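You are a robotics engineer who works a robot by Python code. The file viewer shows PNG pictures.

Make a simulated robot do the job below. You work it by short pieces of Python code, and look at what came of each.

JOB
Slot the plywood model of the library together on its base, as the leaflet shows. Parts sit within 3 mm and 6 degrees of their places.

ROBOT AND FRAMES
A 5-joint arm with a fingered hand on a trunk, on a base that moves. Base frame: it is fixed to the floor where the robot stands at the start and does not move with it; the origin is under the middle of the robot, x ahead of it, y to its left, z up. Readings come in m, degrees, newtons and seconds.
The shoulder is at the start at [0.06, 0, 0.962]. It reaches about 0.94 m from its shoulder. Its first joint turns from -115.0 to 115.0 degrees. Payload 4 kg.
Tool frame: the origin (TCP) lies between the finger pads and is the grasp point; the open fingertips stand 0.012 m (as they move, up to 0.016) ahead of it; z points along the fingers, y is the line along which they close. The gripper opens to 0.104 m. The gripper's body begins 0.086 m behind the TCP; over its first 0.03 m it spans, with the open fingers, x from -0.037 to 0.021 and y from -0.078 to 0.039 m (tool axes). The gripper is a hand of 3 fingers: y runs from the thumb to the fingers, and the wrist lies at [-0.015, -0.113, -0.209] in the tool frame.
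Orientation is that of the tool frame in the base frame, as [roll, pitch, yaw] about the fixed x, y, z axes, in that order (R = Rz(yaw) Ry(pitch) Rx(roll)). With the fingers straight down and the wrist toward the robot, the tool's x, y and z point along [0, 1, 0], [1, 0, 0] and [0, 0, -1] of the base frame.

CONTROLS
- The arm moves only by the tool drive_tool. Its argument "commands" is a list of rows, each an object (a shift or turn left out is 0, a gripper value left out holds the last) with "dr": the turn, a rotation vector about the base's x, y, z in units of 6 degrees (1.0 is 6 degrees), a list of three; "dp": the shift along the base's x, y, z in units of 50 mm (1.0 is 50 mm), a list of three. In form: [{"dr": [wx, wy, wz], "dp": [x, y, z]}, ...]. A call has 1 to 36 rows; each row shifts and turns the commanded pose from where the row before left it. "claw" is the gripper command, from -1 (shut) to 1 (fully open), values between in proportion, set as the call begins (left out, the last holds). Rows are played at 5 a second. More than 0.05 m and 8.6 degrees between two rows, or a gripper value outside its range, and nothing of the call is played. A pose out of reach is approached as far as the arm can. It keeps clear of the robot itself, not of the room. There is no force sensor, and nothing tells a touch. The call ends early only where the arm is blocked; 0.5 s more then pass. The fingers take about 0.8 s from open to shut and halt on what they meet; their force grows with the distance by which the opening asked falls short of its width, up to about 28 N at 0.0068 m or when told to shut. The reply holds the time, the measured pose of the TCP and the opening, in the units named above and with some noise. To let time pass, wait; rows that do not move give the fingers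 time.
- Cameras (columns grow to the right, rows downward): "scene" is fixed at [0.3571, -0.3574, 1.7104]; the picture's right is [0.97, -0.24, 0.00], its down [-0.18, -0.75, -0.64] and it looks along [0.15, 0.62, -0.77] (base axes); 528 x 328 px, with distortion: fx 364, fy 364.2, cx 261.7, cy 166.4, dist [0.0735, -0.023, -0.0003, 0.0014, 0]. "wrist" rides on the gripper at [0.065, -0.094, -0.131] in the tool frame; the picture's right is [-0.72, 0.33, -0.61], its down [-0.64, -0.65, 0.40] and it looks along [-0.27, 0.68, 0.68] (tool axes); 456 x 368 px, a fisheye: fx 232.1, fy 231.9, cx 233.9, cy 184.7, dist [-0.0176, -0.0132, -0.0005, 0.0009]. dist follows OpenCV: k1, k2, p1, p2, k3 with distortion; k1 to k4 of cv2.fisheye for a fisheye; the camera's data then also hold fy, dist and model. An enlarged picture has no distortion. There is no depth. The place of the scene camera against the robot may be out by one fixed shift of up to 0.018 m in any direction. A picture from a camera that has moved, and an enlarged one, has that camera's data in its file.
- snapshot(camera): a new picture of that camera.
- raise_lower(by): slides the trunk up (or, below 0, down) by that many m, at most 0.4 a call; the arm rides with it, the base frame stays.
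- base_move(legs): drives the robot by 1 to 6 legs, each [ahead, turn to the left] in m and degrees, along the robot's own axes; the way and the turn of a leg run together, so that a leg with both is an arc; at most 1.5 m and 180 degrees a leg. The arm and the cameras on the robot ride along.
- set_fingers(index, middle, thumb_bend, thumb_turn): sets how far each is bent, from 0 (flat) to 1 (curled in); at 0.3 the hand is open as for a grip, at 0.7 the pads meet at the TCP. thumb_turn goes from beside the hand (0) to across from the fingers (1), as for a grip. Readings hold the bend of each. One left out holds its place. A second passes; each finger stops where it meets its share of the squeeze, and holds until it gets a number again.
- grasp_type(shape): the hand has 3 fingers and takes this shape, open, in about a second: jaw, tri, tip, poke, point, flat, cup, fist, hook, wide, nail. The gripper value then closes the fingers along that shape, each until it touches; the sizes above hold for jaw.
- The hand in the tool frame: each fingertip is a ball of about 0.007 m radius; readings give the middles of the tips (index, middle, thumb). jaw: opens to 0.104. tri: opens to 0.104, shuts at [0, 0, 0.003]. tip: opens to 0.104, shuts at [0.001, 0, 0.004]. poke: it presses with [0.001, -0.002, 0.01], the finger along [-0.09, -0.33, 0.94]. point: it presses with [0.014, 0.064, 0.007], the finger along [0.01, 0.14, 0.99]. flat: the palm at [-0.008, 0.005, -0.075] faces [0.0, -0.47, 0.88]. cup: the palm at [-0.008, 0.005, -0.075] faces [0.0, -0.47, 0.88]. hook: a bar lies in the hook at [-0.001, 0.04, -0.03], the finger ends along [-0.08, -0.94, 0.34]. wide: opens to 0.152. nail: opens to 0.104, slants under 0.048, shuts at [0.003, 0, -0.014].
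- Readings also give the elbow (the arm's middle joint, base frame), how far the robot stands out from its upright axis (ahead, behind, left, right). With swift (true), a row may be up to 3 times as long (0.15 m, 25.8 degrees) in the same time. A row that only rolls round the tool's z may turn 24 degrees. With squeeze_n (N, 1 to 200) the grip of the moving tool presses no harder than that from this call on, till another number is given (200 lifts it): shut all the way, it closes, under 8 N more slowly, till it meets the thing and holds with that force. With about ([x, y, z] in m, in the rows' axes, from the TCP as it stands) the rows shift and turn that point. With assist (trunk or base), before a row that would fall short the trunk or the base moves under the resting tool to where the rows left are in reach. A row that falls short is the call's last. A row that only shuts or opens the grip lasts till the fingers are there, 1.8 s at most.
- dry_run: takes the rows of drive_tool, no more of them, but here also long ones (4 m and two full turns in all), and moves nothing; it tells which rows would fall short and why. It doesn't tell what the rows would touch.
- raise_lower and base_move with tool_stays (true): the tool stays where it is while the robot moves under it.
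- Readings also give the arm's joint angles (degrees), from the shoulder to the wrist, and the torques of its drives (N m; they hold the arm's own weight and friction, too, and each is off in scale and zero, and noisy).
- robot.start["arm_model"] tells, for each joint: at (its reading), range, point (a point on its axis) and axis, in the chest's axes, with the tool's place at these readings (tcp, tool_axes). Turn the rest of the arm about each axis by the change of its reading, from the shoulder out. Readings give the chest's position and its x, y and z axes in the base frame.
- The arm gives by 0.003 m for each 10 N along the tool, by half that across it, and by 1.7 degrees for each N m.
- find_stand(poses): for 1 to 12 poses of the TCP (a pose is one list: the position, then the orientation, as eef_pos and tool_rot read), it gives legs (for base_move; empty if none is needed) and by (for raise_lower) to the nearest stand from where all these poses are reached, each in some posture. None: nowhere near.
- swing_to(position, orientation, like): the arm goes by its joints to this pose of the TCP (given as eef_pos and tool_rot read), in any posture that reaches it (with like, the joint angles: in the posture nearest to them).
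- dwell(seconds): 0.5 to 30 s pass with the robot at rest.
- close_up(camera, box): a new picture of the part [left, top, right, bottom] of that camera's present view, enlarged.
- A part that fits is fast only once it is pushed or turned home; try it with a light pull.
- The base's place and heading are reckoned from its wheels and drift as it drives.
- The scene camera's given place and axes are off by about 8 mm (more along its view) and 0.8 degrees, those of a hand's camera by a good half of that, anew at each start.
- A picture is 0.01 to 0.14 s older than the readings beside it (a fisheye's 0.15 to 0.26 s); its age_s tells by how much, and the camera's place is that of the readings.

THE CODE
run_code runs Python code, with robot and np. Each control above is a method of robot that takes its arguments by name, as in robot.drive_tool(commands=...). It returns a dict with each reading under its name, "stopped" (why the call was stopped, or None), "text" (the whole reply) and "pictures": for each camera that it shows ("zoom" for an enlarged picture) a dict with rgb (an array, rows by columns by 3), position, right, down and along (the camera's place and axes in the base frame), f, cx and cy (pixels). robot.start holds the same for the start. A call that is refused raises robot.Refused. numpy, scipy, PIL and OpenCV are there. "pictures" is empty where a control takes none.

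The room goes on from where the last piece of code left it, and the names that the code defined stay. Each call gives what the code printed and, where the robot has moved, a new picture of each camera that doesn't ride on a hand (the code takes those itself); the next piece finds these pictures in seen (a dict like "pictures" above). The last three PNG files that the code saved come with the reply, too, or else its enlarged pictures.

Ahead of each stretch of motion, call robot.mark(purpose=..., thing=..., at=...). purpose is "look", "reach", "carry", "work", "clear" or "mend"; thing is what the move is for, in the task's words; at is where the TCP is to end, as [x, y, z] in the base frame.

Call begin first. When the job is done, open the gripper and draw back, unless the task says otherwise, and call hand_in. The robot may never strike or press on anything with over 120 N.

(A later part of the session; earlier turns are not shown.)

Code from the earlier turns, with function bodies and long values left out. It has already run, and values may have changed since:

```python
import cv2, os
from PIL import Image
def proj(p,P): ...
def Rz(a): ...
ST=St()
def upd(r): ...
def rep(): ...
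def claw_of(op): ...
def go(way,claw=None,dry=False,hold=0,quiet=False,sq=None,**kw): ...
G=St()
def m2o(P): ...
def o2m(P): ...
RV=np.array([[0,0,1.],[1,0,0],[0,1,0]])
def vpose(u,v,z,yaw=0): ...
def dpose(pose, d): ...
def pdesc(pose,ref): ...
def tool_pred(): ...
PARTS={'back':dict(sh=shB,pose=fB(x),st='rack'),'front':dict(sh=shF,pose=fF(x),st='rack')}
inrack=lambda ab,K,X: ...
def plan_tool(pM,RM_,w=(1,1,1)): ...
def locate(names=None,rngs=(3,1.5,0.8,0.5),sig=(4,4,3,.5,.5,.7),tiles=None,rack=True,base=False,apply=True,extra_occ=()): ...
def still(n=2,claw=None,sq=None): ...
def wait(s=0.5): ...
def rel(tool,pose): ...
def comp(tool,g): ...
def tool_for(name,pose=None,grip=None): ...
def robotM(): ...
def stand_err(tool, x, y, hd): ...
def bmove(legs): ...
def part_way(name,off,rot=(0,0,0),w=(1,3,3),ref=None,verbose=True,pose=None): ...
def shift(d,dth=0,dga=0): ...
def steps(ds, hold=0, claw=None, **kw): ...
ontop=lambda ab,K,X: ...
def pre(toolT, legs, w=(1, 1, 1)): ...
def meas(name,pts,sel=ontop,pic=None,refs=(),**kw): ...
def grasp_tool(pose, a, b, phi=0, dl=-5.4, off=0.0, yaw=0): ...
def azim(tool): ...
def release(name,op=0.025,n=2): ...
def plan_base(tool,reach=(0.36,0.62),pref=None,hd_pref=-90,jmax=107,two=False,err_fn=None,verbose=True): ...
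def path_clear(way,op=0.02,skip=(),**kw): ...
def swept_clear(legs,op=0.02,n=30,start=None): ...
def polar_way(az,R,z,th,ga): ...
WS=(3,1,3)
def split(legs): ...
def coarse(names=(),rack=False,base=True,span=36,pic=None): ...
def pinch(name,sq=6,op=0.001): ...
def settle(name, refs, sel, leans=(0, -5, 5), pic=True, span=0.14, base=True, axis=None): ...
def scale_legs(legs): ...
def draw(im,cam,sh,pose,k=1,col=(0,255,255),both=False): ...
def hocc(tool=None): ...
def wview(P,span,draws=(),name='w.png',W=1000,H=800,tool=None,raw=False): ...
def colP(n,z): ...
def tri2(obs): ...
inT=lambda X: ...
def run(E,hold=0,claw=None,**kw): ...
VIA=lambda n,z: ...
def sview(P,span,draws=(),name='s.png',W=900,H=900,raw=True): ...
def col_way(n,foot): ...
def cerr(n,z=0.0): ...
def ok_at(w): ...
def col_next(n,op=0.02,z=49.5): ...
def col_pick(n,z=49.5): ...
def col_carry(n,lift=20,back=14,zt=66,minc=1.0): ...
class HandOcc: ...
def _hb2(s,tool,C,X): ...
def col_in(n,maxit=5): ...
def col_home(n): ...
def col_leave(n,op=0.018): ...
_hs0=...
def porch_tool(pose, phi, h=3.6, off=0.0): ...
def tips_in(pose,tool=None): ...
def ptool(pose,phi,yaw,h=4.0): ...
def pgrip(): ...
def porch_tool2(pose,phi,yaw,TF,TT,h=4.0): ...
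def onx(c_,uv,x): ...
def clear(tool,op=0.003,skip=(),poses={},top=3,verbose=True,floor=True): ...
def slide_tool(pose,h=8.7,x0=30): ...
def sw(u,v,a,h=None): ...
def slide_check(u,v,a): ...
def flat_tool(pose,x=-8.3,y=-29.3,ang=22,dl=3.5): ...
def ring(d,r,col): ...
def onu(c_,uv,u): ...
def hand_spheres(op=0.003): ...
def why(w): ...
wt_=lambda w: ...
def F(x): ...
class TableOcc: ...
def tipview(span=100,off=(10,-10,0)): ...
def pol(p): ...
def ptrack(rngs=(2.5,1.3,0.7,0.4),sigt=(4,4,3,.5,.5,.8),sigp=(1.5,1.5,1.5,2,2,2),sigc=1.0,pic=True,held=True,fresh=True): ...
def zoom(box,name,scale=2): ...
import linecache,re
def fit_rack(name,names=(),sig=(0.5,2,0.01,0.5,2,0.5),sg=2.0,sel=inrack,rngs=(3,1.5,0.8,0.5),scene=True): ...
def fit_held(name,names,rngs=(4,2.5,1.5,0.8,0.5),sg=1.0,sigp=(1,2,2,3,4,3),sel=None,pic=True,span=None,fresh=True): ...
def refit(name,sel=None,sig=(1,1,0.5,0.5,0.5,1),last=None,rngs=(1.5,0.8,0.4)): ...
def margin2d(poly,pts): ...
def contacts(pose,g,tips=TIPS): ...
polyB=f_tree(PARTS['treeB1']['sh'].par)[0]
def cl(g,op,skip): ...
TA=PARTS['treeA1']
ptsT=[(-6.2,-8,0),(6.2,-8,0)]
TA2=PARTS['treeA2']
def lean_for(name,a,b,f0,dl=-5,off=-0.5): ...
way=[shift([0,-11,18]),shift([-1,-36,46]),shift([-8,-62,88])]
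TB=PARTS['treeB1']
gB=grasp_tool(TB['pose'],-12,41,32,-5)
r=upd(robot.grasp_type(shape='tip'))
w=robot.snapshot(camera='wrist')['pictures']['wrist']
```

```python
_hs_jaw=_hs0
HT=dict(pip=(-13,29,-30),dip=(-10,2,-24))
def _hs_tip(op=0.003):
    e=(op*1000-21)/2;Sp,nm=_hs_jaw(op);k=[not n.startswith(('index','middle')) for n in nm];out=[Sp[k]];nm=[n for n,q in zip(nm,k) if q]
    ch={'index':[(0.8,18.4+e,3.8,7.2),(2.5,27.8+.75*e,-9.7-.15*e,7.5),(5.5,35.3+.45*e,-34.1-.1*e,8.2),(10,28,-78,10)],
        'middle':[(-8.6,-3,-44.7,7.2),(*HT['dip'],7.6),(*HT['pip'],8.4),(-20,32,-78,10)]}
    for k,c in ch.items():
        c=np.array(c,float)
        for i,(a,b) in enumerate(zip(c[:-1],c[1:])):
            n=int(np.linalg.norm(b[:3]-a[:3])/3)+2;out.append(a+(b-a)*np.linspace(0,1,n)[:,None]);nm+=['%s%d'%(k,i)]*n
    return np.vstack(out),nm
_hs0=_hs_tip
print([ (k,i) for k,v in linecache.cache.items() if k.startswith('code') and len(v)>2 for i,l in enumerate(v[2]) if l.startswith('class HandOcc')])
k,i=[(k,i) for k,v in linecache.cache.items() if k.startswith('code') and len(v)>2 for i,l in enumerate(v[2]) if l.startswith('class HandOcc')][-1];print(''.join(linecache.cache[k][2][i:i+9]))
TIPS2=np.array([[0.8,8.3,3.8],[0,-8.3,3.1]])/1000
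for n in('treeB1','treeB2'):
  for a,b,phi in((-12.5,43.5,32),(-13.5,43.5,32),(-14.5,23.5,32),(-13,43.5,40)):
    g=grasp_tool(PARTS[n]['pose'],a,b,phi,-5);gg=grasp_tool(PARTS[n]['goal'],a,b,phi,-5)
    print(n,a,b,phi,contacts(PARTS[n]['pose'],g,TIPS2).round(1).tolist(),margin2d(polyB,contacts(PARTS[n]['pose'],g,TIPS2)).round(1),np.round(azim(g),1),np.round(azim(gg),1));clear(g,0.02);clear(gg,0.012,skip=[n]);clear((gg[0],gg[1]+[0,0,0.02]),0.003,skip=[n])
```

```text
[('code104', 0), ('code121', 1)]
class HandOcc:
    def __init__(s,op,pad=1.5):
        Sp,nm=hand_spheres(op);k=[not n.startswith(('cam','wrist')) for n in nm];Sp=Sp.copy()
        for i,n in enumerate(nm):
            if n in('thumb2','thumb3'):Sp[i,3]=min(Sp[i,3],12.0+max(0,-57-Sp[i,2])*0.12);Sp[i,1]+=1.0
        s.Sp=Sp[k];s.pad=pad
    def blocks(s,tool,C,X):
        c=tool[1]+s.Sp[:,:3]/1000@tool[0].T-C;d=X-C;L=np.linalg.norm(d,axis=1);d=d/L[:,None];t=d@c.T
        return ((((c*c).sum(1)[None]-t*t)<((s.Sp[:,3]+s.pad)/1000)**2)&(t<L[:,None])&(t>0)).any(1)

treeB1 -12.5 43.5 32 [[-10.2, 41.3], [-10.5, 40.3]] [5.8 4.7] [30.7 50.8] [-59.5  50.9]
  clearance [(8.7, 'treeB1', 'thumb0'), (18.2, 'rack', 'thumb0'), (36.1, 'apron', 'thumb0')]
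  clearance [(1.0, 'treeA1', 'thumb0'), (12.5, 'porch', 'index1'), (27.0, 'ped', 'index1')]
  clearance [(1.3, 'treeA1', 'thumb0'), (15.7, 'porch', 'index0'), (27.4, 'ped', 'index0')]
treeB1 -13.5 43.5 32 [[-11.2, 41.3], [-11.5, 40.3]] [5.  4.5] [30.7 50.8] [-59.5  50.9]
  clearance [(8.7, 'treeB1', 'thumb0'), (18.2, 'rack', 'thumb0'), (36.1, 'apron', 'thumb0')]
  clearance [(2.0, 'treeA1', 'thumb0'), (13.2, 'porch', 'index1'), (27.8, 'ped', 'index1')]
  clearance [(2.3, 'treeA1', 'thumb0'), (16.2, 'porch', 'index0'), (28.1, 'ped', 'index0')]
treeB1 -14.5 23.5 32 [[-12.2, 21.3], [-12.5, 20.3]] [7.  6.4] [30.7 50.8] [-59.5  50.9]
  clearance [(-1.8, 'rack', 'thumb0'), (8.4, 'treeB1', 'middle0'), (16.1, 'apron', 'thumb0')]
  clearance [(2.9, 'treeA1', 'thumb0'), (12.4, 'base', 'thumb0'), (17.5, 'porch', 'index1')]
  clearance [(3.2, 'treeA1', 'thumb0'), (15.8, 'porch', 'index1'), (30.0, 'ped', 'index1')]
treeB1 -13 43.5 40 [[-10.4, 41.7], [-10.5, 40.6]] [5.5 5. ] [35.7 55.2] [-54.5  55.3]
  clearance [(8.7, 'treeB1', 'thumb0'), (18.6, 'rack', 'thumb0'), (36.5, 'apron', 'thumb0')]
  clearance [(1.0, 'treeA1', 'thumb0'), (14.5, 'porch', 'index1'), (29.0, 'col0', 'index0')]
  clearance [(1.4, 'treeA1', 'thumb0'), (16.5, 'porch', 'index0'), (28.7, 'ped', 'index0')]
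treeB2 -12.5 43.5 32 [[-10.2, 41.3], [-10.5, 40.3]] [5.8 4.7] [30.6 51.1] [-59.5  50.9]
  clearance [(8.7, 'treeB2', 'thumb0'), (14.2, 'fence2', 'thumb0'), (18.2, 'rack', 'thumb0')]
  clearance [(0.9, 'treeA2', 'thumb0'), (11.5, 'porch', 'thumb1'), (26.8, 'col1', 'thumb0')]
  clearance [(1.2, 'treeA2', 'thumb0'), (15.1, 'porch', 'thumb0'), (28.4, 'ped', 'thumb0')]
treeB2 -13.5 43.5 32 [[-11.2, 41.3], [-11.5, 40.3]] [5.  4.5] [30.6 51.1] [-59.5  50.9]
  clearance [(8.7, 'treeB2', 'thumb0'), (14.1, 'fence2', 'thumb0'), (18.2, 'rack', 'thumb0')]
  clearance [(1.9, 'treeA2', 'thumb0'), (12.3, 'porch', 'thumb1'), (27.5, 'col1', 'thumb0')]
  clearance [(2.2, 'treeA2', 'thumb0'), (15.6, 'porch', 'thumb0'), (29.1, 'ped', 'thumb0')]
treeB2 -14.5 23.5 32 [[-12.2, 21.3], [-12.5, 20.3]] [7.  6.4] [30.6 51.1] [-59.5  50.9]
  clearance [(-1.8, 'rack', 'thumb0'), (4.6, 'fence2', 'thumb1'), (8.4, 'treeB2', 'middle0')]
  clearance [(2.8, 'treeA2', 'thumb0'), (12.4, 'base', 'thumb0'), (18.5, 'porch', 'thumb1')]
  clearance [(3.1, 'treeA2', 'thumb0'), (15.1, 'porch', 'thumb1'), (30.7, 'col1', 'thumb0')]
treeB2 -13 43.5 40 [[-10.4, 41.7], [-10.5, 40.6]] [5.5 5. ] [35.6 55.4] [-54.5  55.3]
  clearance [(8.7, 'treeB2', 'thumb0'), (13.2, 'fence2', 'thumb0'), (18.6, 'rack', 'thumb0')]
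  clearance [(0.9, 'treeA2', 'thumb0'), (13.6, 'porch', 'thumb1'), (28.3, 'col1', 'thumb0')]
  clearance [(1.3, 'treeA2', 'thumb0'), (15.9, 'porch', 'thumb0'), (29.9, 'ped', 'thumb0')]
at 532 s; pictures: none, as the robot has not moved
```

```python
gB=grasp_tool(TB['pose'],-14.3,43,32,-5)
legs=plan_base(gB,reach=(0.38,0.55),hd_pref=-72,jmax=100.5)
if swept_clear(legs,0.10)>12:
    bmove(split(scale_legs(legs)))
    print(stand_err(gB,*robotM()))
    wh=plan_tool(gB[1]+[-0.002,-0.022,0.052],gB[0])[0]
    if path_clear([wh],0.10,polar=True)>4 and path_clear([wh],0.022,polar=True)>12:
        go([wh],polar=True,claw=claw_of(0.022),sq=6,v=0.025);wait()
        tool=coarse(['treeB1','treeB2'],rack=True,base=False,span=21)
        print(stand_err(gB,*robotM()),ST.r['fingertips'],ST.r['bend'])
        c=wview(tool[1]*1000+[0,10,-20],170,draws=['treeB1'],name='w.png',W=900,H=700)
```

```text
legs [[0.296, 5.704]] cost 0.04 from [ -0.6    -0.352 -75.325] to [ -0.511  -0.634 -69.622] err,reach,J1 [   0.       0.43  -100.501] margins leg/table/back [0.07, 0.142, 0.066]
   drive hand clearance (53.6, [-11.0, -314.0, 113.0]) part None largest u 17
base planned [ -0.5106  -0.6361 -69.6216] reckoned [ -0.5111  -0.6321 -69.7171]
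t 534.8 p [0.5389 0.0372 0.9853] dp(mm) [ 2.52 -0.39 -5.25] dR [-0.52  0.26  0.28] open 0.0951 J [-96.2, 9.8, 108.5, 13.7, 37.3] tq [0.07, -14.32, -8.32, -0.77, -0.11] chest [0.0285, -0.24, 0.9646]
(np.float64(0.1828567432698378), np.float64(0.4285102437971073), np.float64(-100.41318295415965))
   arm path hand clearance (55.5, [9.0, -371.0, 87.0]) part None largest u 17
   arm path hand clearance (30.0, [9.0, -371.0, 87.0]) part None largest u 17
t 536.3 p [0.5274 0.0595 0.9594] dp(mm) [ 1.81 -1.98 -5.17] dR [-0.58  0.23  0.13] open 0.0384 J [-98.6, 11.5, 112.9, 4.4, 41.7] tq [-0.42, -14.76, -8.13, -0.82, -0.07] chest [0.0285, -0.2399, 0.9646]
coarse shift [-1.5 -1.5  0. ] peak 3037 next 917
treeB1:197/0.48 treeB2:125/0.19 rack:803/0.83
tool moved vs prediction [-0.22  0.41 -0.73  0.03 -0.27  0.01] sd [0.08 0.06 0.1  0.04 0.04 0.03] 
 tool in M [   6.85 -372.54   86.28] rot [31.17 -5.75 -2.11]
(np.float64(0.29805253689180233), np.float64(0.4312253086049895), np.float64(-100.37424793436253)) [[0.0002, 0.0177, 0.004], [-0.0089, -0.0041, -0.0471], [-0.0001, -0.0195, 0.003]] [0.61, 0.93, 0.61, 1.0]
at 537 s; pictures: scene, w.png
```

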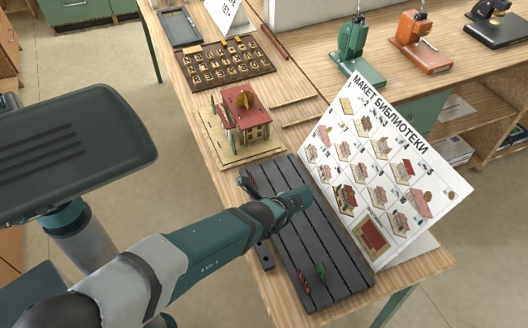

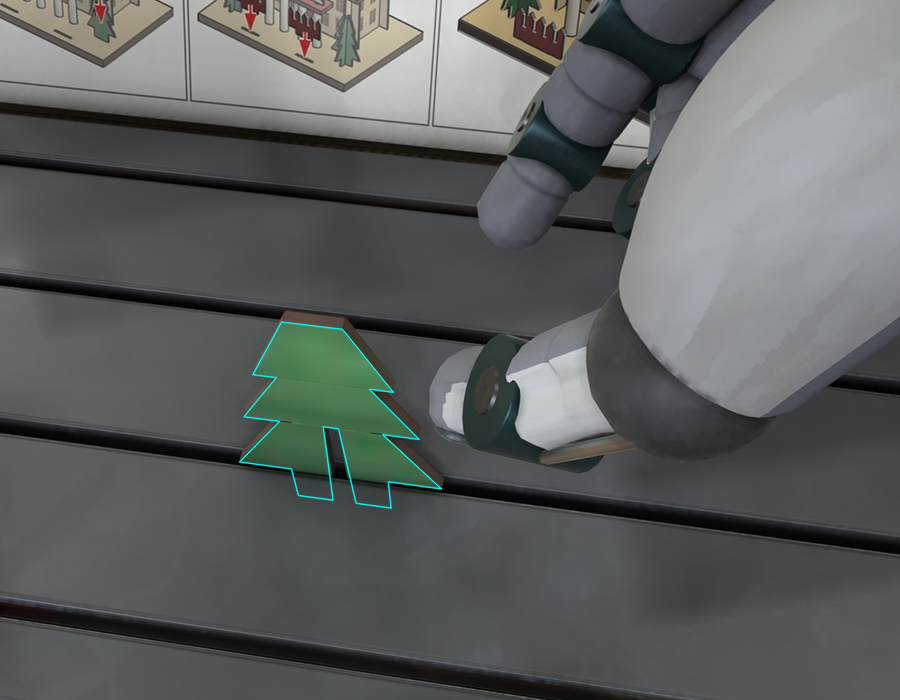

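```python
fit_rack('treeB1',sig=(0.3,0.5,0.3,0.3,1,0.3),scene=False)
phi,gB=lean_for('treeB1',-14.3,43,32,off=0.3);print(phi)
w2_,e=plan_tool(gB[1],gB[0],(1,2,3));print(e)
way=[(w2_[0]+Rz(G.a)@[0,-0.012,0.022],w2_[1],w2_[2]),w2_]
if path_clear(way,0.022,blend=0.01)>3:
    go(way,v=0.022,blend=0.01,quiet=True);wait()
    tool=locate(['treeB1','treeB2'],extra_occ=hocc());print((tool[1]-gB[1])*1000,tips_in(TB['pose']))
    def handview(span=130,off=(0,0,15),draws=()):
        tool=tool_pred();Sp,nm=hand_spheres(max(0.003,ST.r['opening']));ims=[]
        for c in(wview(tool[1]*1000+off,span,name=None,W=800,H=700),sview(tool[1]*1000+off,span,name=None,W=800,H=700)):
            im=np.clip(255*(c['rgb']/255.)**0.75,0,255).astype(np.uint8)
            for i,n in enumerate(nm):
                if n.startswith(('index','middle','thumb')) and (i==0 or nm[i-1]!=n):
                    X=tool[1]+tool[0]@Sp[i,:3]/1000;uv=proj(c,X)[0];cv2.circle(im,tuple(int(round(a)) for a in uv),int(Sp[i,3]/1000*c['f']/((X-c['position'])@c['along'])),(255,255,0) if n.startswith('mid') else (0,255,255),1)
            for n in draws:draw(im,c,PARTS[n]['sh'],PARTS[n]['pose'],col=(255,0,255))
            ims.append(im)
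        Image.fromarray(np.hstack(ims)).save('t.png')
    handview(draws=['treeB1'])
```

```text
w:200/0.16
treeB1 moved [ 0.33  0.06  0.05  0.11 -0.35 -0.19] {} [0.14 0.1  0.24 0.07 0.08 0.17] at [  10.78 -335.09   -7.93    0.11   -0.25   -0.04]
32.04869435675176
[-0.0001 -0.     -0.    ]
   arm path hand clearance (9.3, [11.0, -351.0, 38.0]) part None largest u 11
treeB1:147/0.20 treeB2:0/0.00 rack:586/0.57
tool moved vs prediction [-0.46  2.04  1.35  0.05 -0.16  0.11] sd [0.07 0.03 0.09 0.05 0.04 0.04] 
 tool in M [  10.43 -347.44   36.39] rot [32.2  -5.24 -1.23]
[-0.4583  2.0376  1.3509] [[-10.8  42.4  17.8]
 [-44.6  79.   -8.4]
 [ -9.9  40.3 -19.3]]
at 539 s; pictures: scene, t.png
```

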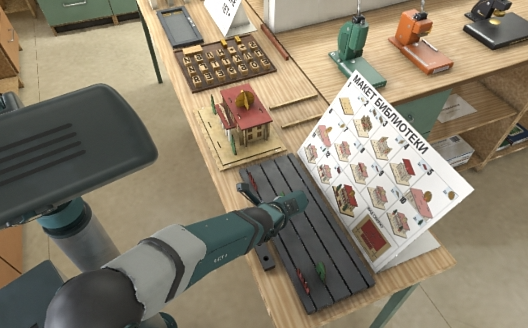

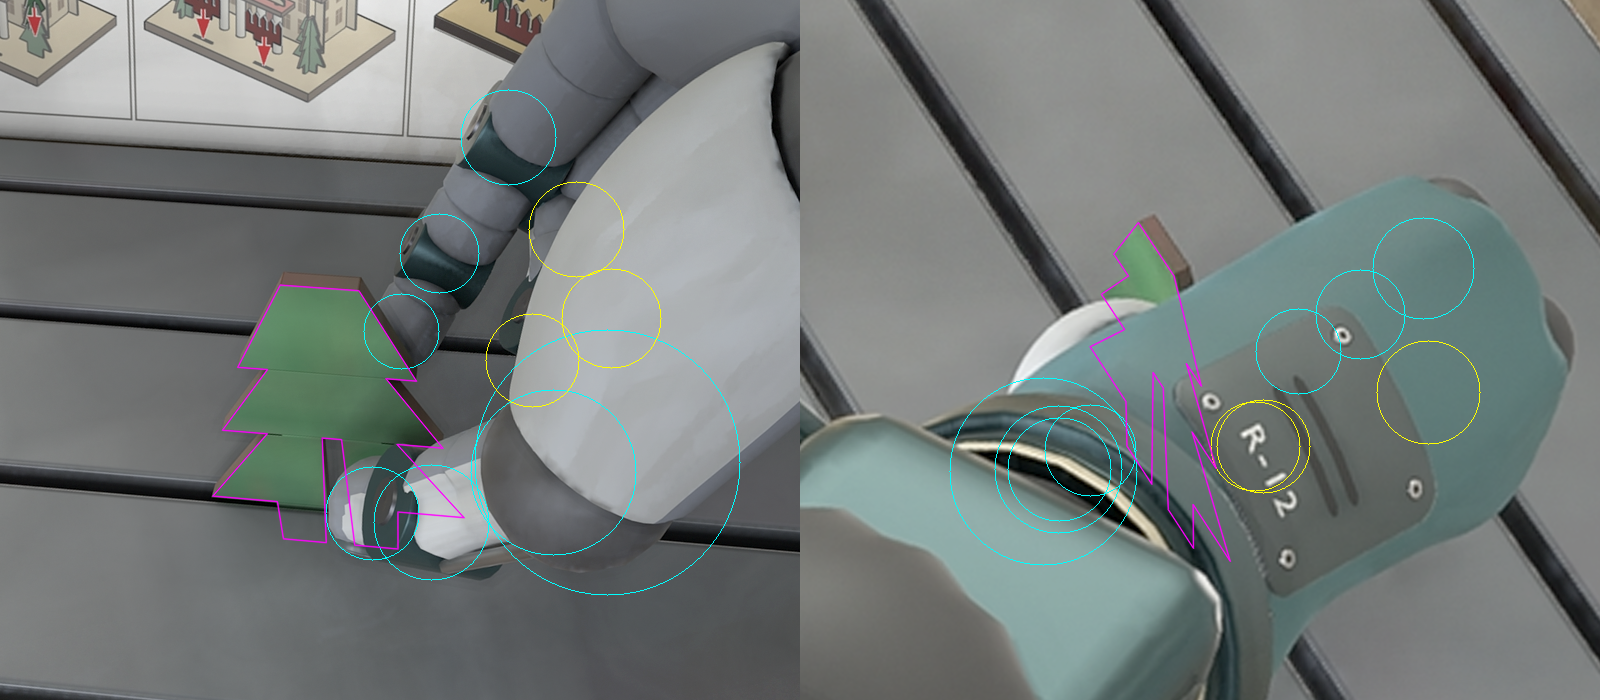

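```python
steps([[0.3,-2.1,-0.8]]);still(1)
pinch('treeB1',sq=7);TB['ref']=(0,0,0)
robot.mark(purpose='carry',thing='crosswise tree',at=list(map(float,m2o(tool_for('treeB1')[1]))))
steps([[0,0,2],[0,0,5],[0,0,7]]);wait()
tool=locate(['treeB2'],extra_occ=hocc()+[(TB['sh'],comp(tool_pred(),TB['grip']))],apply=False,sig=(1.5,1.5,1.5,.3,.3,.3))
fit_held('treeB1',[],rngs=(3,2,1.2,0.7,0.4),sel=inrack);print(tips_in(TB['pose']),pdesc(TB['pose'],(RV,np.zeros(3))))
```

```text
pinched 0.0001 [0.69, 0.98, 0.68, 1.0] [[0.0022, 0.0024, 0.0039], [-0.009, -0.0038, -0.0548], [-0.0004, -0.0098, 0.0033]]
treeB2:0/0.00 rack:618/0.41
tool moved vs prediction [ 0.12 -2.12  0.3  -0.22  0.16 -0.02] sd [0.09 0.53 0.31 0.11 0.13 0.05] 
 tool in M [  10.84 -351.66   42.89] rot [31.97 -5.15 -1.46]
w:154/0.16 s:15/0.11
treeB1 moved [-1.03  0.49  0.25 -0.77 -1.89  1.79] {} [0.28 0.09 0.26 0.07 0.14 0.28]
grip: rot about pinch,side,along [-0.7   4.53  2.54] TCP in part [-14.88  43.26   1.15] 0.0001 [0.69, 1.0, 0.68, 1.0] [[0.0022, 0.0024, 0.0039], [-0.008, -0.0033, -0.0579], [-0.0004, -0.0098, 0.0033]]
[[-11.1  41.3   3.9]
 [-52.5  87.4  -7.1]
 [-12.7  39.8  -8.4]] [  10.74 -335.17   -0.85   -0.65   -2.13    1.75]
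at 543 s; pictures: scene, t.png
```

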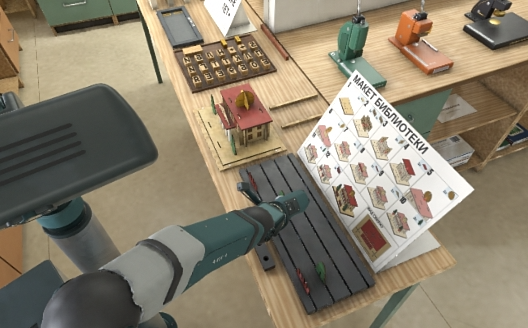

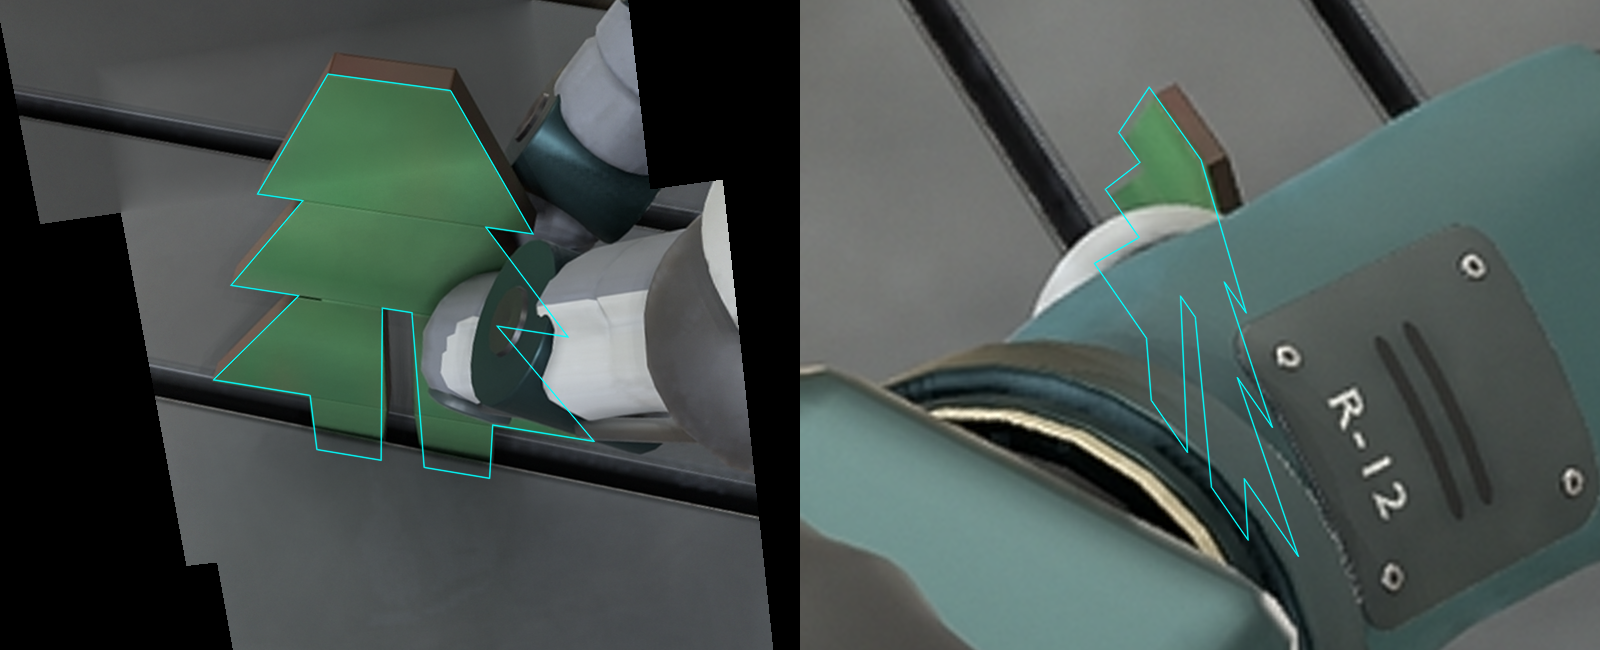

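```python
steps([[0,0,3],[0,0,9],[0,0,19],[-2,1,33],[-6,3,49],[-11,6,62],[-14,8,68]]);rep();wait()
tool=locate(['treeB2','fence1','roof'],base=True,extra_occ=hocc()+[(TB['sh'],comp(tool_pred(),TB['grip']))])
fit_held('treeB1',[],rngs=(4,3,2,1.2,0.7,0.4),sigp=(1,1,1,3,5,6));print(tips_in(TB['pose']),pdesc(TB['pose'],(RV,np.zeros(3))))
```

```text
t 544.9 p [0.5158 0.0883 0.9819] dp(mm) [ 2.15 -1.3  -5.63] dR [-0.7  -0.    0.27] open 0.0001 J [-101.5, 11.0, 109.7, 7.8, 42.9] tq [-0.33, -14.81, -8.46, -0.78, -0.1] chest [0.0285, -0.2399, 0.9646]
treeB2:129/0.34 fence1:195/0.30 roof:127/0.37 rack:641/0.73 base:512/0.22
tool moved vs prediction [ 0.07 -1.43 -0.94  0.06 -0.19  0.08] sd [0.05 0.05 0.06 0.02 0.03 0.01] 
 tool in M [  -3.21 -342.97  109.66] rot [32.32 -5.07  0.02]
w:198/0.27 s:30/0.18
treeB1 moved [-0.34  0.06  0.12  0.03 -0.36 -0.03] {} [0.2  0.07 0.2  0.04 0.08 0.18]
grip: rot about pinch,side,along [-0.68  4.2   2.71] TCP in part [-14.95  43.12   1.48] 0.0001 [0.69, 1.0, 0.68, 1.0] [[0.0022, 0.0024, 0.0039], [-0.0072, -0.0032, -0.0589], [0.0005, -0.0101, 0.0031]]
[[-11.2  41.1   4.3]
 [-52.4  88.6  -6.4]
 [-12.1  40.4  -8.3]] [  -3.46 -328.47   66.36   -0.54   -2.69    3.14]
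at 545 s; pictures: scene, t.png
```

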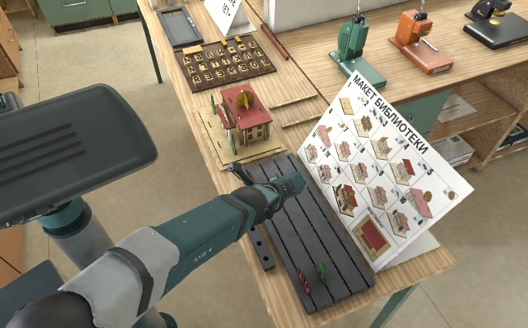

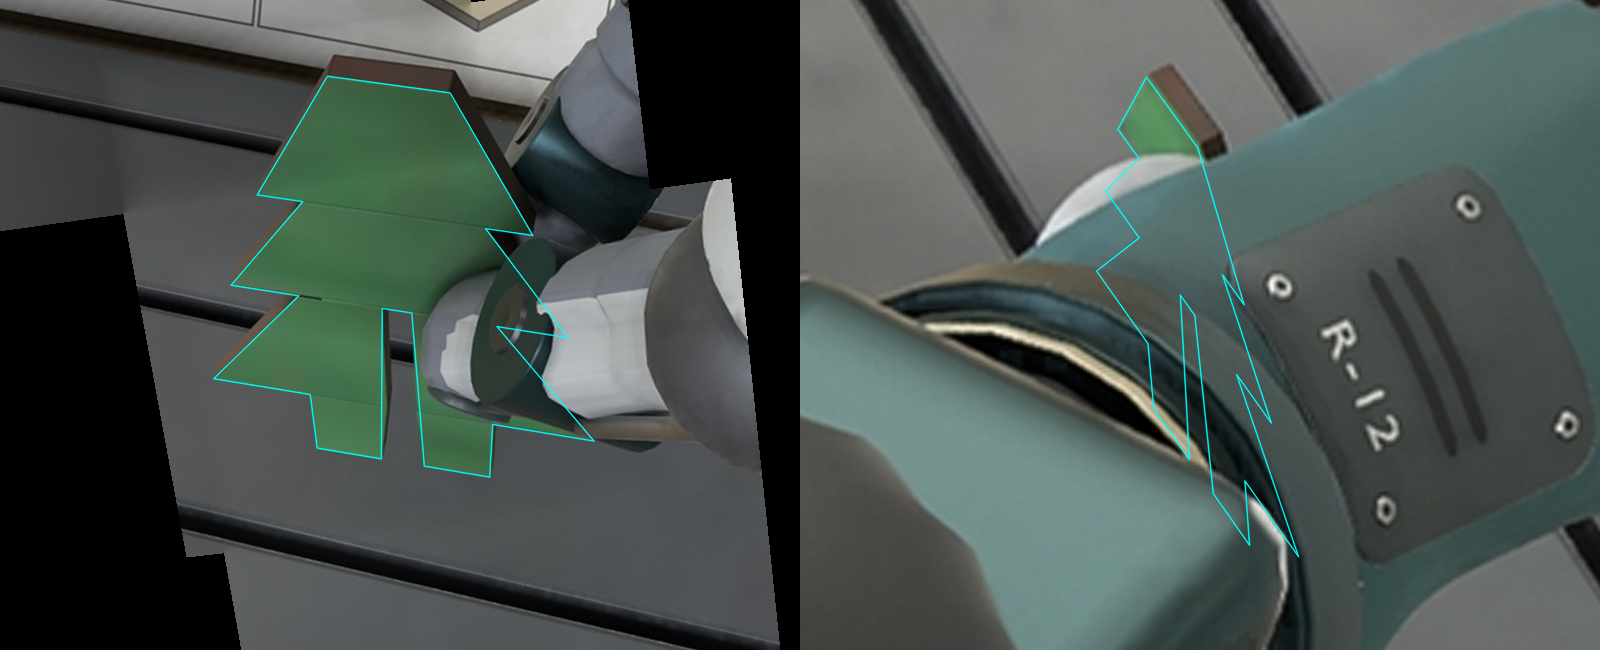

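```python
TB['goal']=comp(TA['pose'],rel(TA['goal'],vpose(-43,98.05,0,-90)));TB['goal']=(vpose(-43,98.05,0,-90)[0],np.r_[TB['goal'][1][:2],0.0])
T_=tool_for('treeB1');print(azim(T_));clear(T_,0.003,skip=['treeB1'])
legs=plan_base(T_,reach=(0.4,0.64),pref=0.63,jmax=99)
hov=tool_for('treeB1',dpose(TB['goal'],[-35,0,118,0,0,0]));w_=pre(hov,legs);print(w_,o2m(w_[0]),pol(o2m(w_[0])))
shM=o2m(ST.sh);print(pol(tool_pred()[1]),pol(o2m(w_[0])),ST.th,ST.ga)
for way in([w_],[polar_way(5,0.54,0.15,w_[1],w_[2]),w_]):
    path_clear(way,0.003,polar=True,blend=0.05);go(way,polar=True,blend=0.05,dry=True)
swept_clear(legs,0.003,start=w_)
```

```text
(np.float64(-59.885739313408536), np.float64(49.55101943094148))
  clearance [(3.0, 'treeA1', 'thumb0'), (15.1, 'porch', 'index1'), (30.0, 'ped', 'index1')]
legs [[-0.05, -18.681], [-1.416, -6.318]] cost 1.18 from [ -0.512  -0.634 -69.522] to [ -0.488   0.83  -94.521] err,reach,J1 [ -0.      0.632 -34.848] margins leg/table/back [0.072, 0.138, 0.132]
(array([ 0.7332, -0.6845,  1.039 ]), np.float64(130.7820608492785), np.float64(44.36213308229071)) [ 0.1562 -1.1316  0.1611] (np.float64(-48.93874317187155), np.float64(1.1358651380665374))
(np.float64(35.454982061907316), np.float64(0.5991569027881574)) (np.float64(-34.268624838738376), np.float64(0.7834330500613768)) 128.16246439473466 43.54016620362742
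   arm path hand clearance (22.1, [173.0, -596.0, 130.0]) part (0.3, 'leaflet', [185.0, -630.0, 132.0]) largest u 217
24 rows; every row is in reach
fingertips at the last pose, as now bent (base frame): [[0.741, -0.686, 1.031], [0.7, -0.695, 1.08], [0.734, -0.674, 1.031]]
   arm path hand clearance (65.0, [47.0, -527.0, 134.0]) part (43.8, 'treeB2', [48.0, -539.0, 136.0]) largest u 166
23 rows; every row is in reach
fingertips at the last pose, as now bent (base frame): [[0.741, -0.686, 1.031], [0.7, -0.696, 1.08], [0.734, -0.675, 1.031]]
   drive hand clearance (75.3, [-94.0, 5.0, 161.0]) part (36.9, 'ped', [-94.0, 5.0, 161.0]) largest u 150
at 545 s; pictures: scene
```

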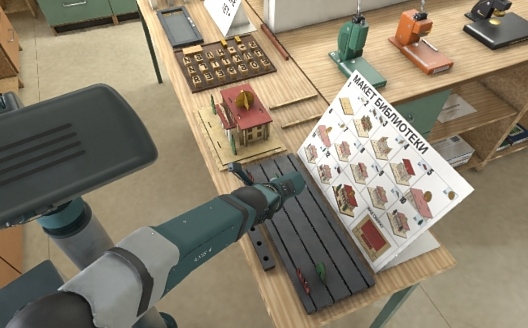

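```python
way=[polar_way(5,0.54,0.15,w_[1],w_[2]),w_]
go(way,polar=True,blend=0.05,v=0.045,w=7,quiet=True);bmove(split(scale_legs(legs)))
tool=coarse(['roof','porch'],span=45)
fit_held('treeB1',[],rngs=(3,2,1.2,0.7,0.4),sigp=(1,1,1,3,3,3))
print('stand',stand_err(tool_for('treeB1'),*robotM()),pdesc(TB['pose'],TB['goal']));part_way('treeB1',[0,0,30],w=WS);print(WS)
```

```text
base planned [ -0.4887   0.8075 -94.5158] reckoned [ -0.5029   0.7758 -94.0129]
t 558.1 p [0.3889 0.4684 1.0343] dp(mm) [ 2.61 -1.67 -4.69] dR [0.12 0.77 0.5 ] open 0.0001 J [-32.8, 43.7, 49.5, 38.2, 43.6] tq [-0.02, -23.1, -8.87, -0.77, -0.09] chest [-0.0706, 1.1666, 0.9637]
coarse shift [10.5 16.5  0. ] peak 6608 next 4201
roof:420/0.21 porch:114/0.13 base:388/0.15
tool moved vs prediction [ 2.55 -3.47  1.27  1.05  1.02  0.56] sd [0.04 0.05 0.05 0.02 0.02 0.01] 
 tool in M [-87.89  59.19 162.39] rot [ 22.02 -26.83 -91.7 ]
w:200/0.33 s:249/0.32
treeB1 moved [ 0.38 -0.72 -0.37 -0.48  0.34  0.76] {} [0.03 0.11 0.12 0.06 0.04 0.14]
grip: rot about pinch,side,along [-0.98  4.17  3.61] TCP in part [-15.34  43.47   0.75] 0.0001 [0.69, 1.0, 0.69, 1.0] [[0.0022, 0.0024, 0.0039], [-0.0072, -0.0032, -0.0589], [0.0007, -0.0093, 0.0032]]
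stand (np.float64(-2.7620857960658043), np.float64(0.5935988991630732), np.float64(-36.5688737797052)) [-31.53 -37.75 118.37  -0.05   2.16   0.49]
plan: off [0, 0, 30] orientation left over [ 0.16 -2.23  0.35] th,ga 128.73 49.44
(3, 1, 3)
at 558 s; pictures: scene, t.png
```

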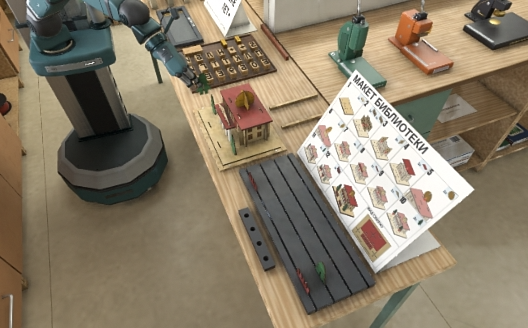

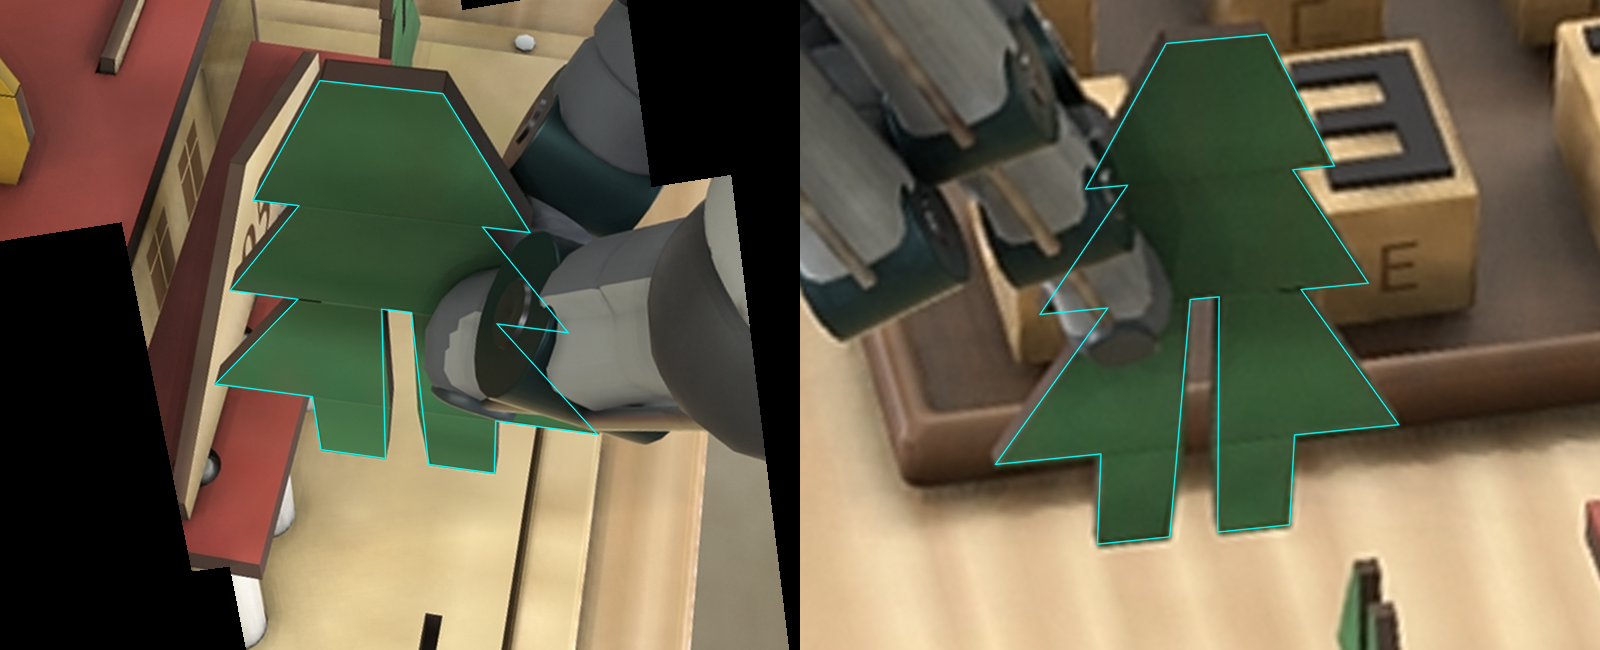

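```python
WB=(3,2,1.5)
way=[part_way('treeB1',[-6,-4,100],w=WB,verbose=False),part_way('treeB1',[0,0,82],w=WB)]
if path_clear(way,0.003,blend=0.01)>4:
    go(way,v=0.022,blend=0.01,quiet=True)
    ptsB=[(0,0,0),(0,36,0)]
    d=meas('treeB1',ptsB,refs=['treeA1','porch','roof'],pic=True,span=0.14,focus=TB['goal'][1]+[0,0,0.085],rngs=(3,2,1.3,0.7,0.4))
```

```text
plan: off [0, 0, 82] orientation left over [ 0.17 -0.63  1.55] th,ga 129.58 47.68
   arm path hand clearance (43.1, [-58.0, 96.0, 125.0]) part (7.7, 'treeA1', [-58.0, 96.0, 125.0]) largest u -58
w:185/0.39 s:230/0.22 treeA1:0/0.00 porch:101/0.21 roof:368/0.11 base:52/0.40
tool vs pred [-0.57 -0.24  0.94 -0.1   0.09 -0.17]  part vs pred [-0.05  0.24  0.43 -0.21  0.16  0.25] sd [0.04 0.08 0.09 0.06 0.06 0.13]
tool M [-59.05  96.21 126.23] rot [ 24.53 -28.52 -90.53] | part [-0.81 -0.21 83.29 -0.1  -0.38  1.63] (from goal)
  offsets from goal at [(0, 0, 0), (0, 36, 0)] : [[-0.81, -0.21, 83.29], [-1.05, -0.15, 83.29]]
at 560 s; pictures: scene, t.png
```

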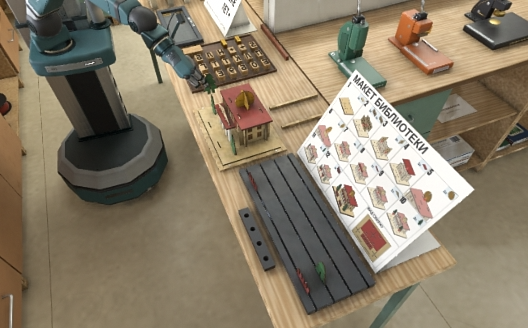

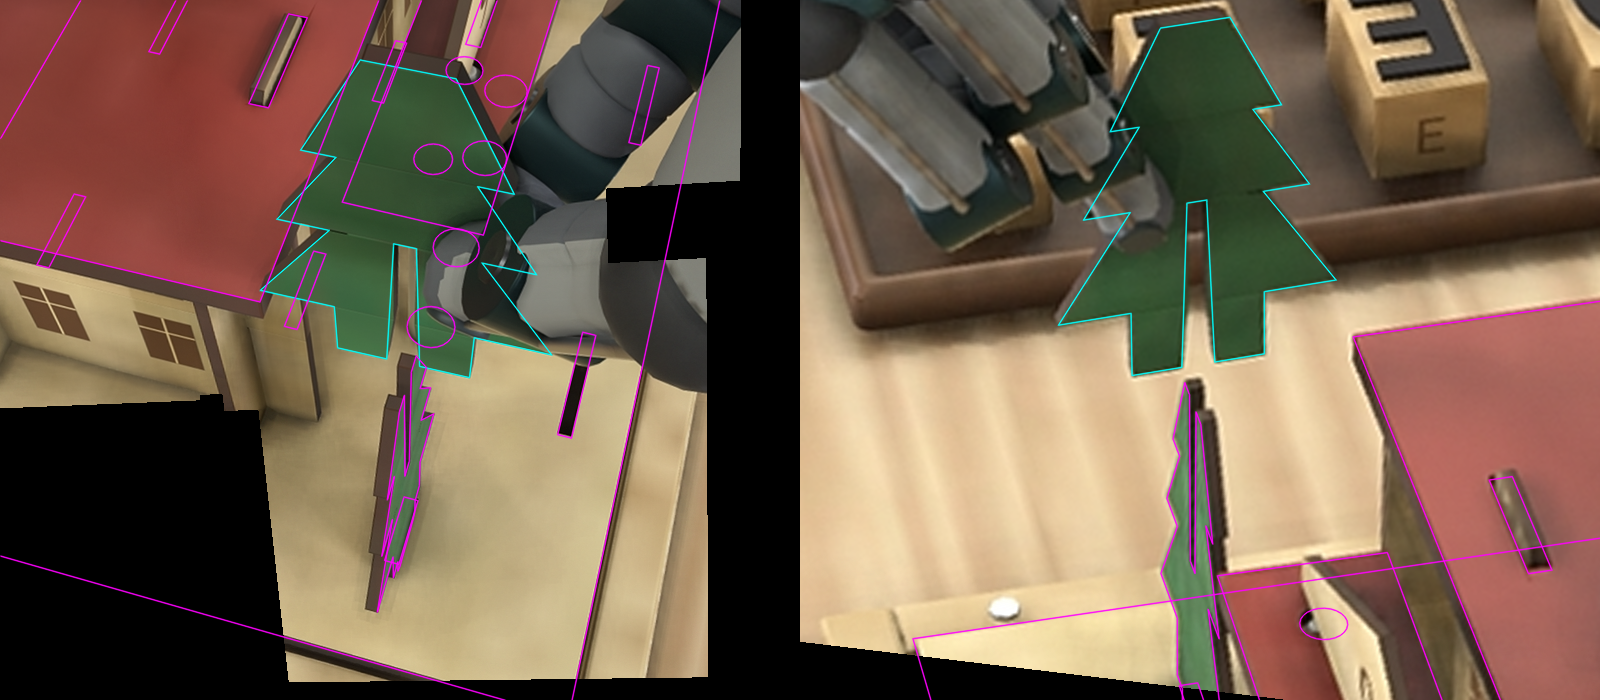

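```python
go([shift([0.9,0.2,-10]),shift([0.9,0.2,-42])],v=0.012,blend=0.004,quiet=True)
d=meas('treeB1',ptsB,refs=['treeA1','porch','roof'],pic=True,span=0.08,focus=TB['goal'][1]+[0,0,0.06],rngs=(2,1.3,0.7,0.4))
```

```text
w:179/0.27 s:178/0.23 treeA1:7/0.87 porch:168/0.16 roof:378/0.11 base:32/0.26
tool vs pred [ 1.24  0.6  -1.52  0.03 -0.08  0.03]  part vs pred [-0.11  0.22  0.17 -0.31 -0.12 -0.01] sd [0.03 0.09 0.09 0.07 0.05 0.15]
tool M [-56.9   97.02  82.71] rot [ 24.62 -28.53 -90.44] | part [ 1.37  0.63 39.99 -0.38 -0.58  1.71] (from goal)
  offsets from goal at [(0, 0, 0), (0, 36, 0)] : [[1.37, 0.63, 39.99], [1.01, 0.86, 39.98]]
at 562 s; pictures: scene, t.png
```

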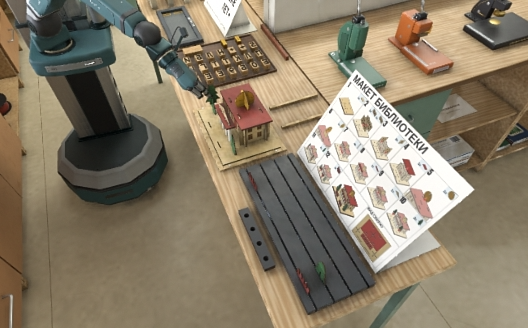

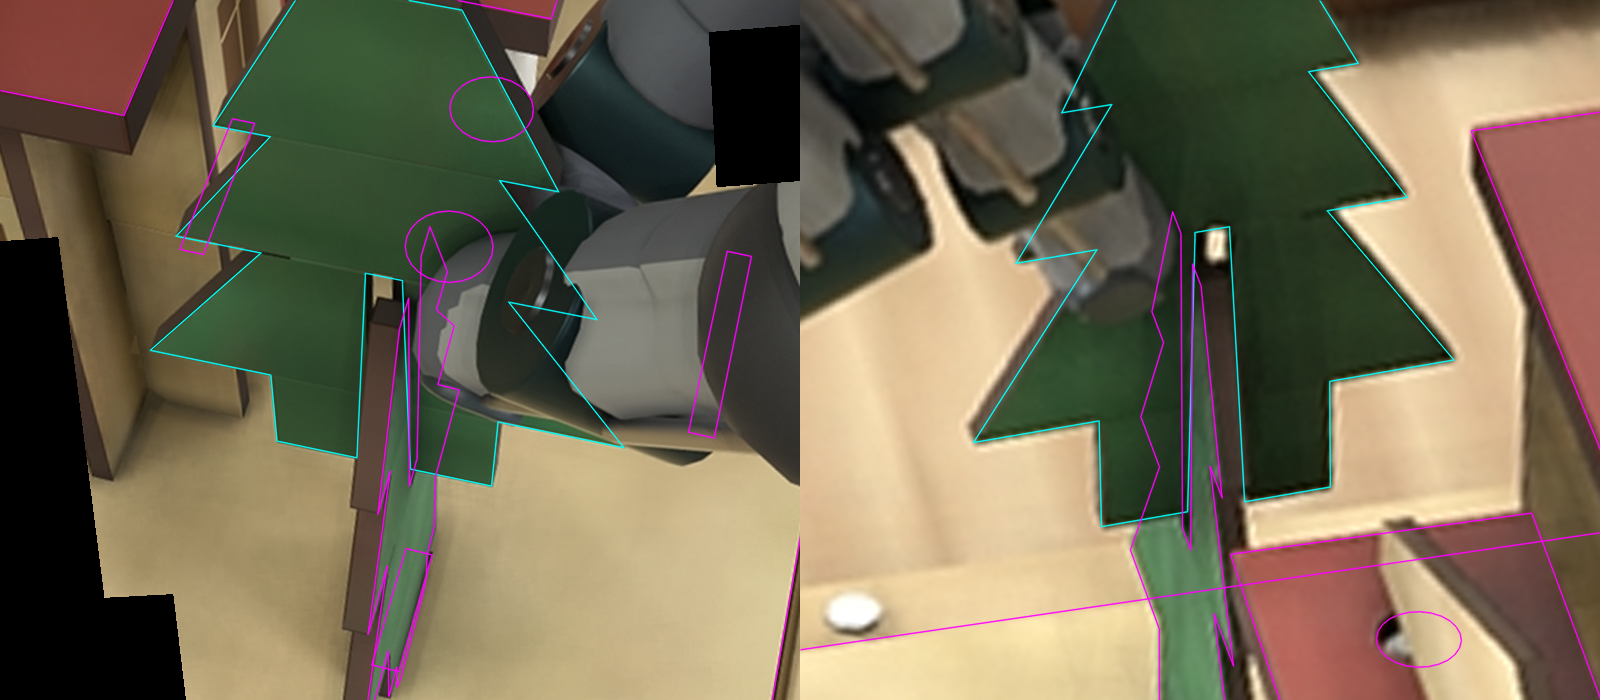

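```python
steps([[-1.2,-0.7,-0.4],[-1.3,-0.75,-2.2],[-1.4,-0.8,-5],[-1.5,-0.8,-9],[-1.6,-0.85,-12]])
d=meas('treeB1',ptsB,refs=['treeA1','porch','roof'],pic='raw',span=0.08,focus=TB['goal'][1]+[0,0,0.055],rngs=(2,1.3,0.7,0.4))
```

```text
w:155/0.29 s:156/0.22 treeA1:5/0.92 porch:188/0.19 roof:375/0.15 base:33/1.11
tool vs pred [-0.55 -0.15  0.37 -0.01  0.11  0.1 ]  part vs pred [ 0.03 -0.08 -0.14  0.08 -0.03  0.02] sd [0.04 0.09 0.1  0.07 0.06 0.16]
tool M [-59.06  96.02  71.08] rot [ 24.52 -28.46 -90.49] | part [-0.81 -0.4  28.2  -0.31 -0.5   1.68] (from goal)
  offsets from goal at [(0, 0, 0), (0, 36, 0)] : [[-0.81, -0.4, 28.2], [-1.13, -0.21, 28.19]]
at 564 s; pictures: scene, t.png
```

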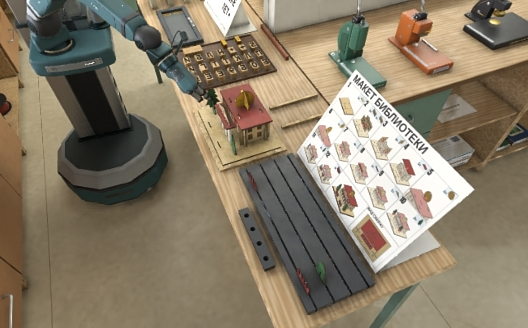

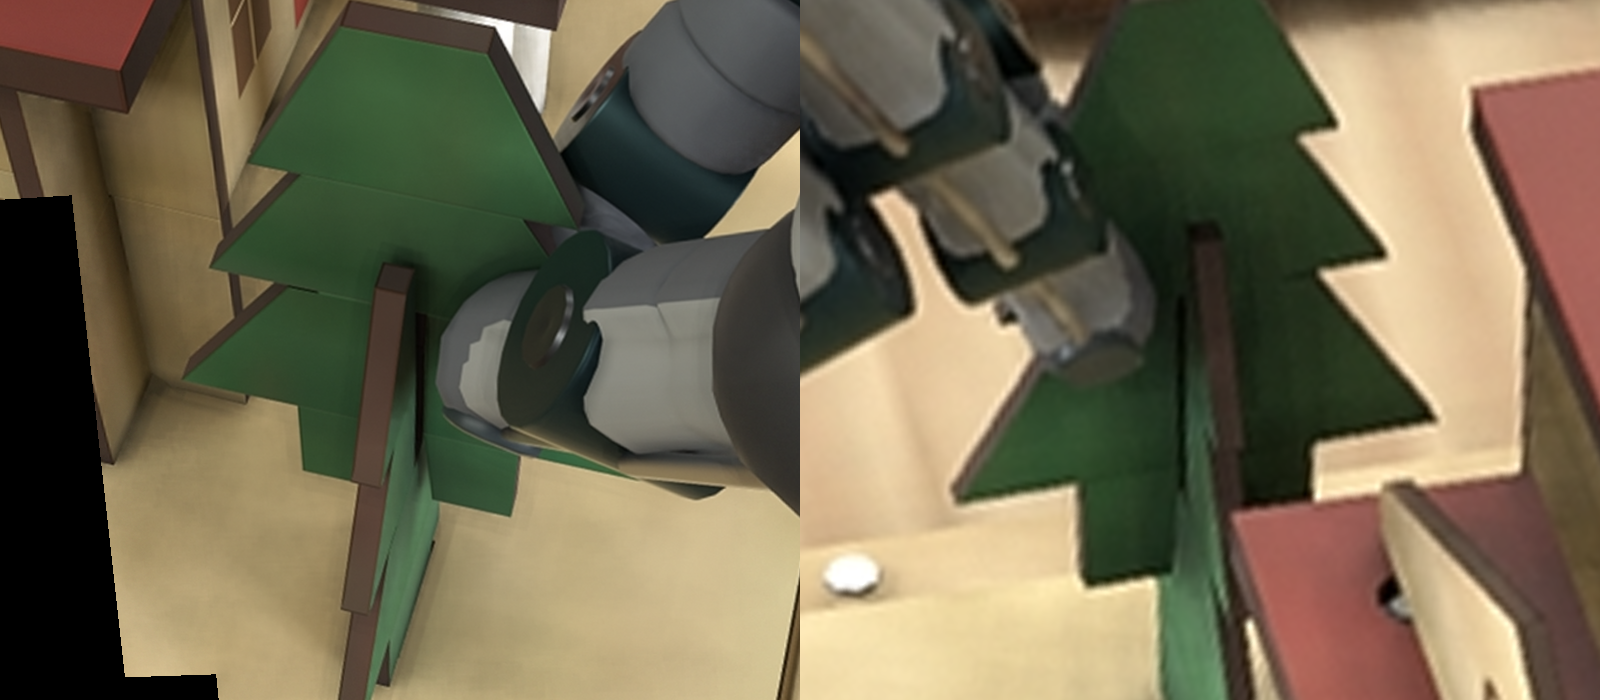

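```python
steps([[0.3,0.15,-3],[0.4,0.2,-8],[0.4,0.2,-14],[0.3,0.15,-20],[0.3,0.15,-24],[0.3,0.15,-26]])
d=meas('treeB1',ptsB,refs=['treeA1','porch','roof'],pic='raw',span=0.11,focus=TB['goal'][1]+[0,0,0.035],rngs=(2,1.3,0.7,0.4))
```

```text
w:155/0.21 s:110/0.28 treeA1:70/0.30 porch:179/0.40 roof:371/0.16 base:24/0.87
tool vs pred [ 0.58 -0.14 -0.58 -0.04 -0.14 -0.07]  part vs pred [-0.04  0.1   0.16 -0.13  0.03  0.09] sd [0.04 0.11 0.12 0.09 0.06 0.2 ]
tool M [-58.17  96.04  44.5 ] rot [ 24.6  -28.61 -90.5 ] | part [ 0.11 -0.41  1.8  -0.48 -0.61  1.73] (from goal)
  offsets from goal at [(0, 0, 0), (0, 36, 0)] : [[0.11, -0.41, 1.8], [-0.28, -0.11, 1.8]]
at 566 s; pictures: scene, t.png
```

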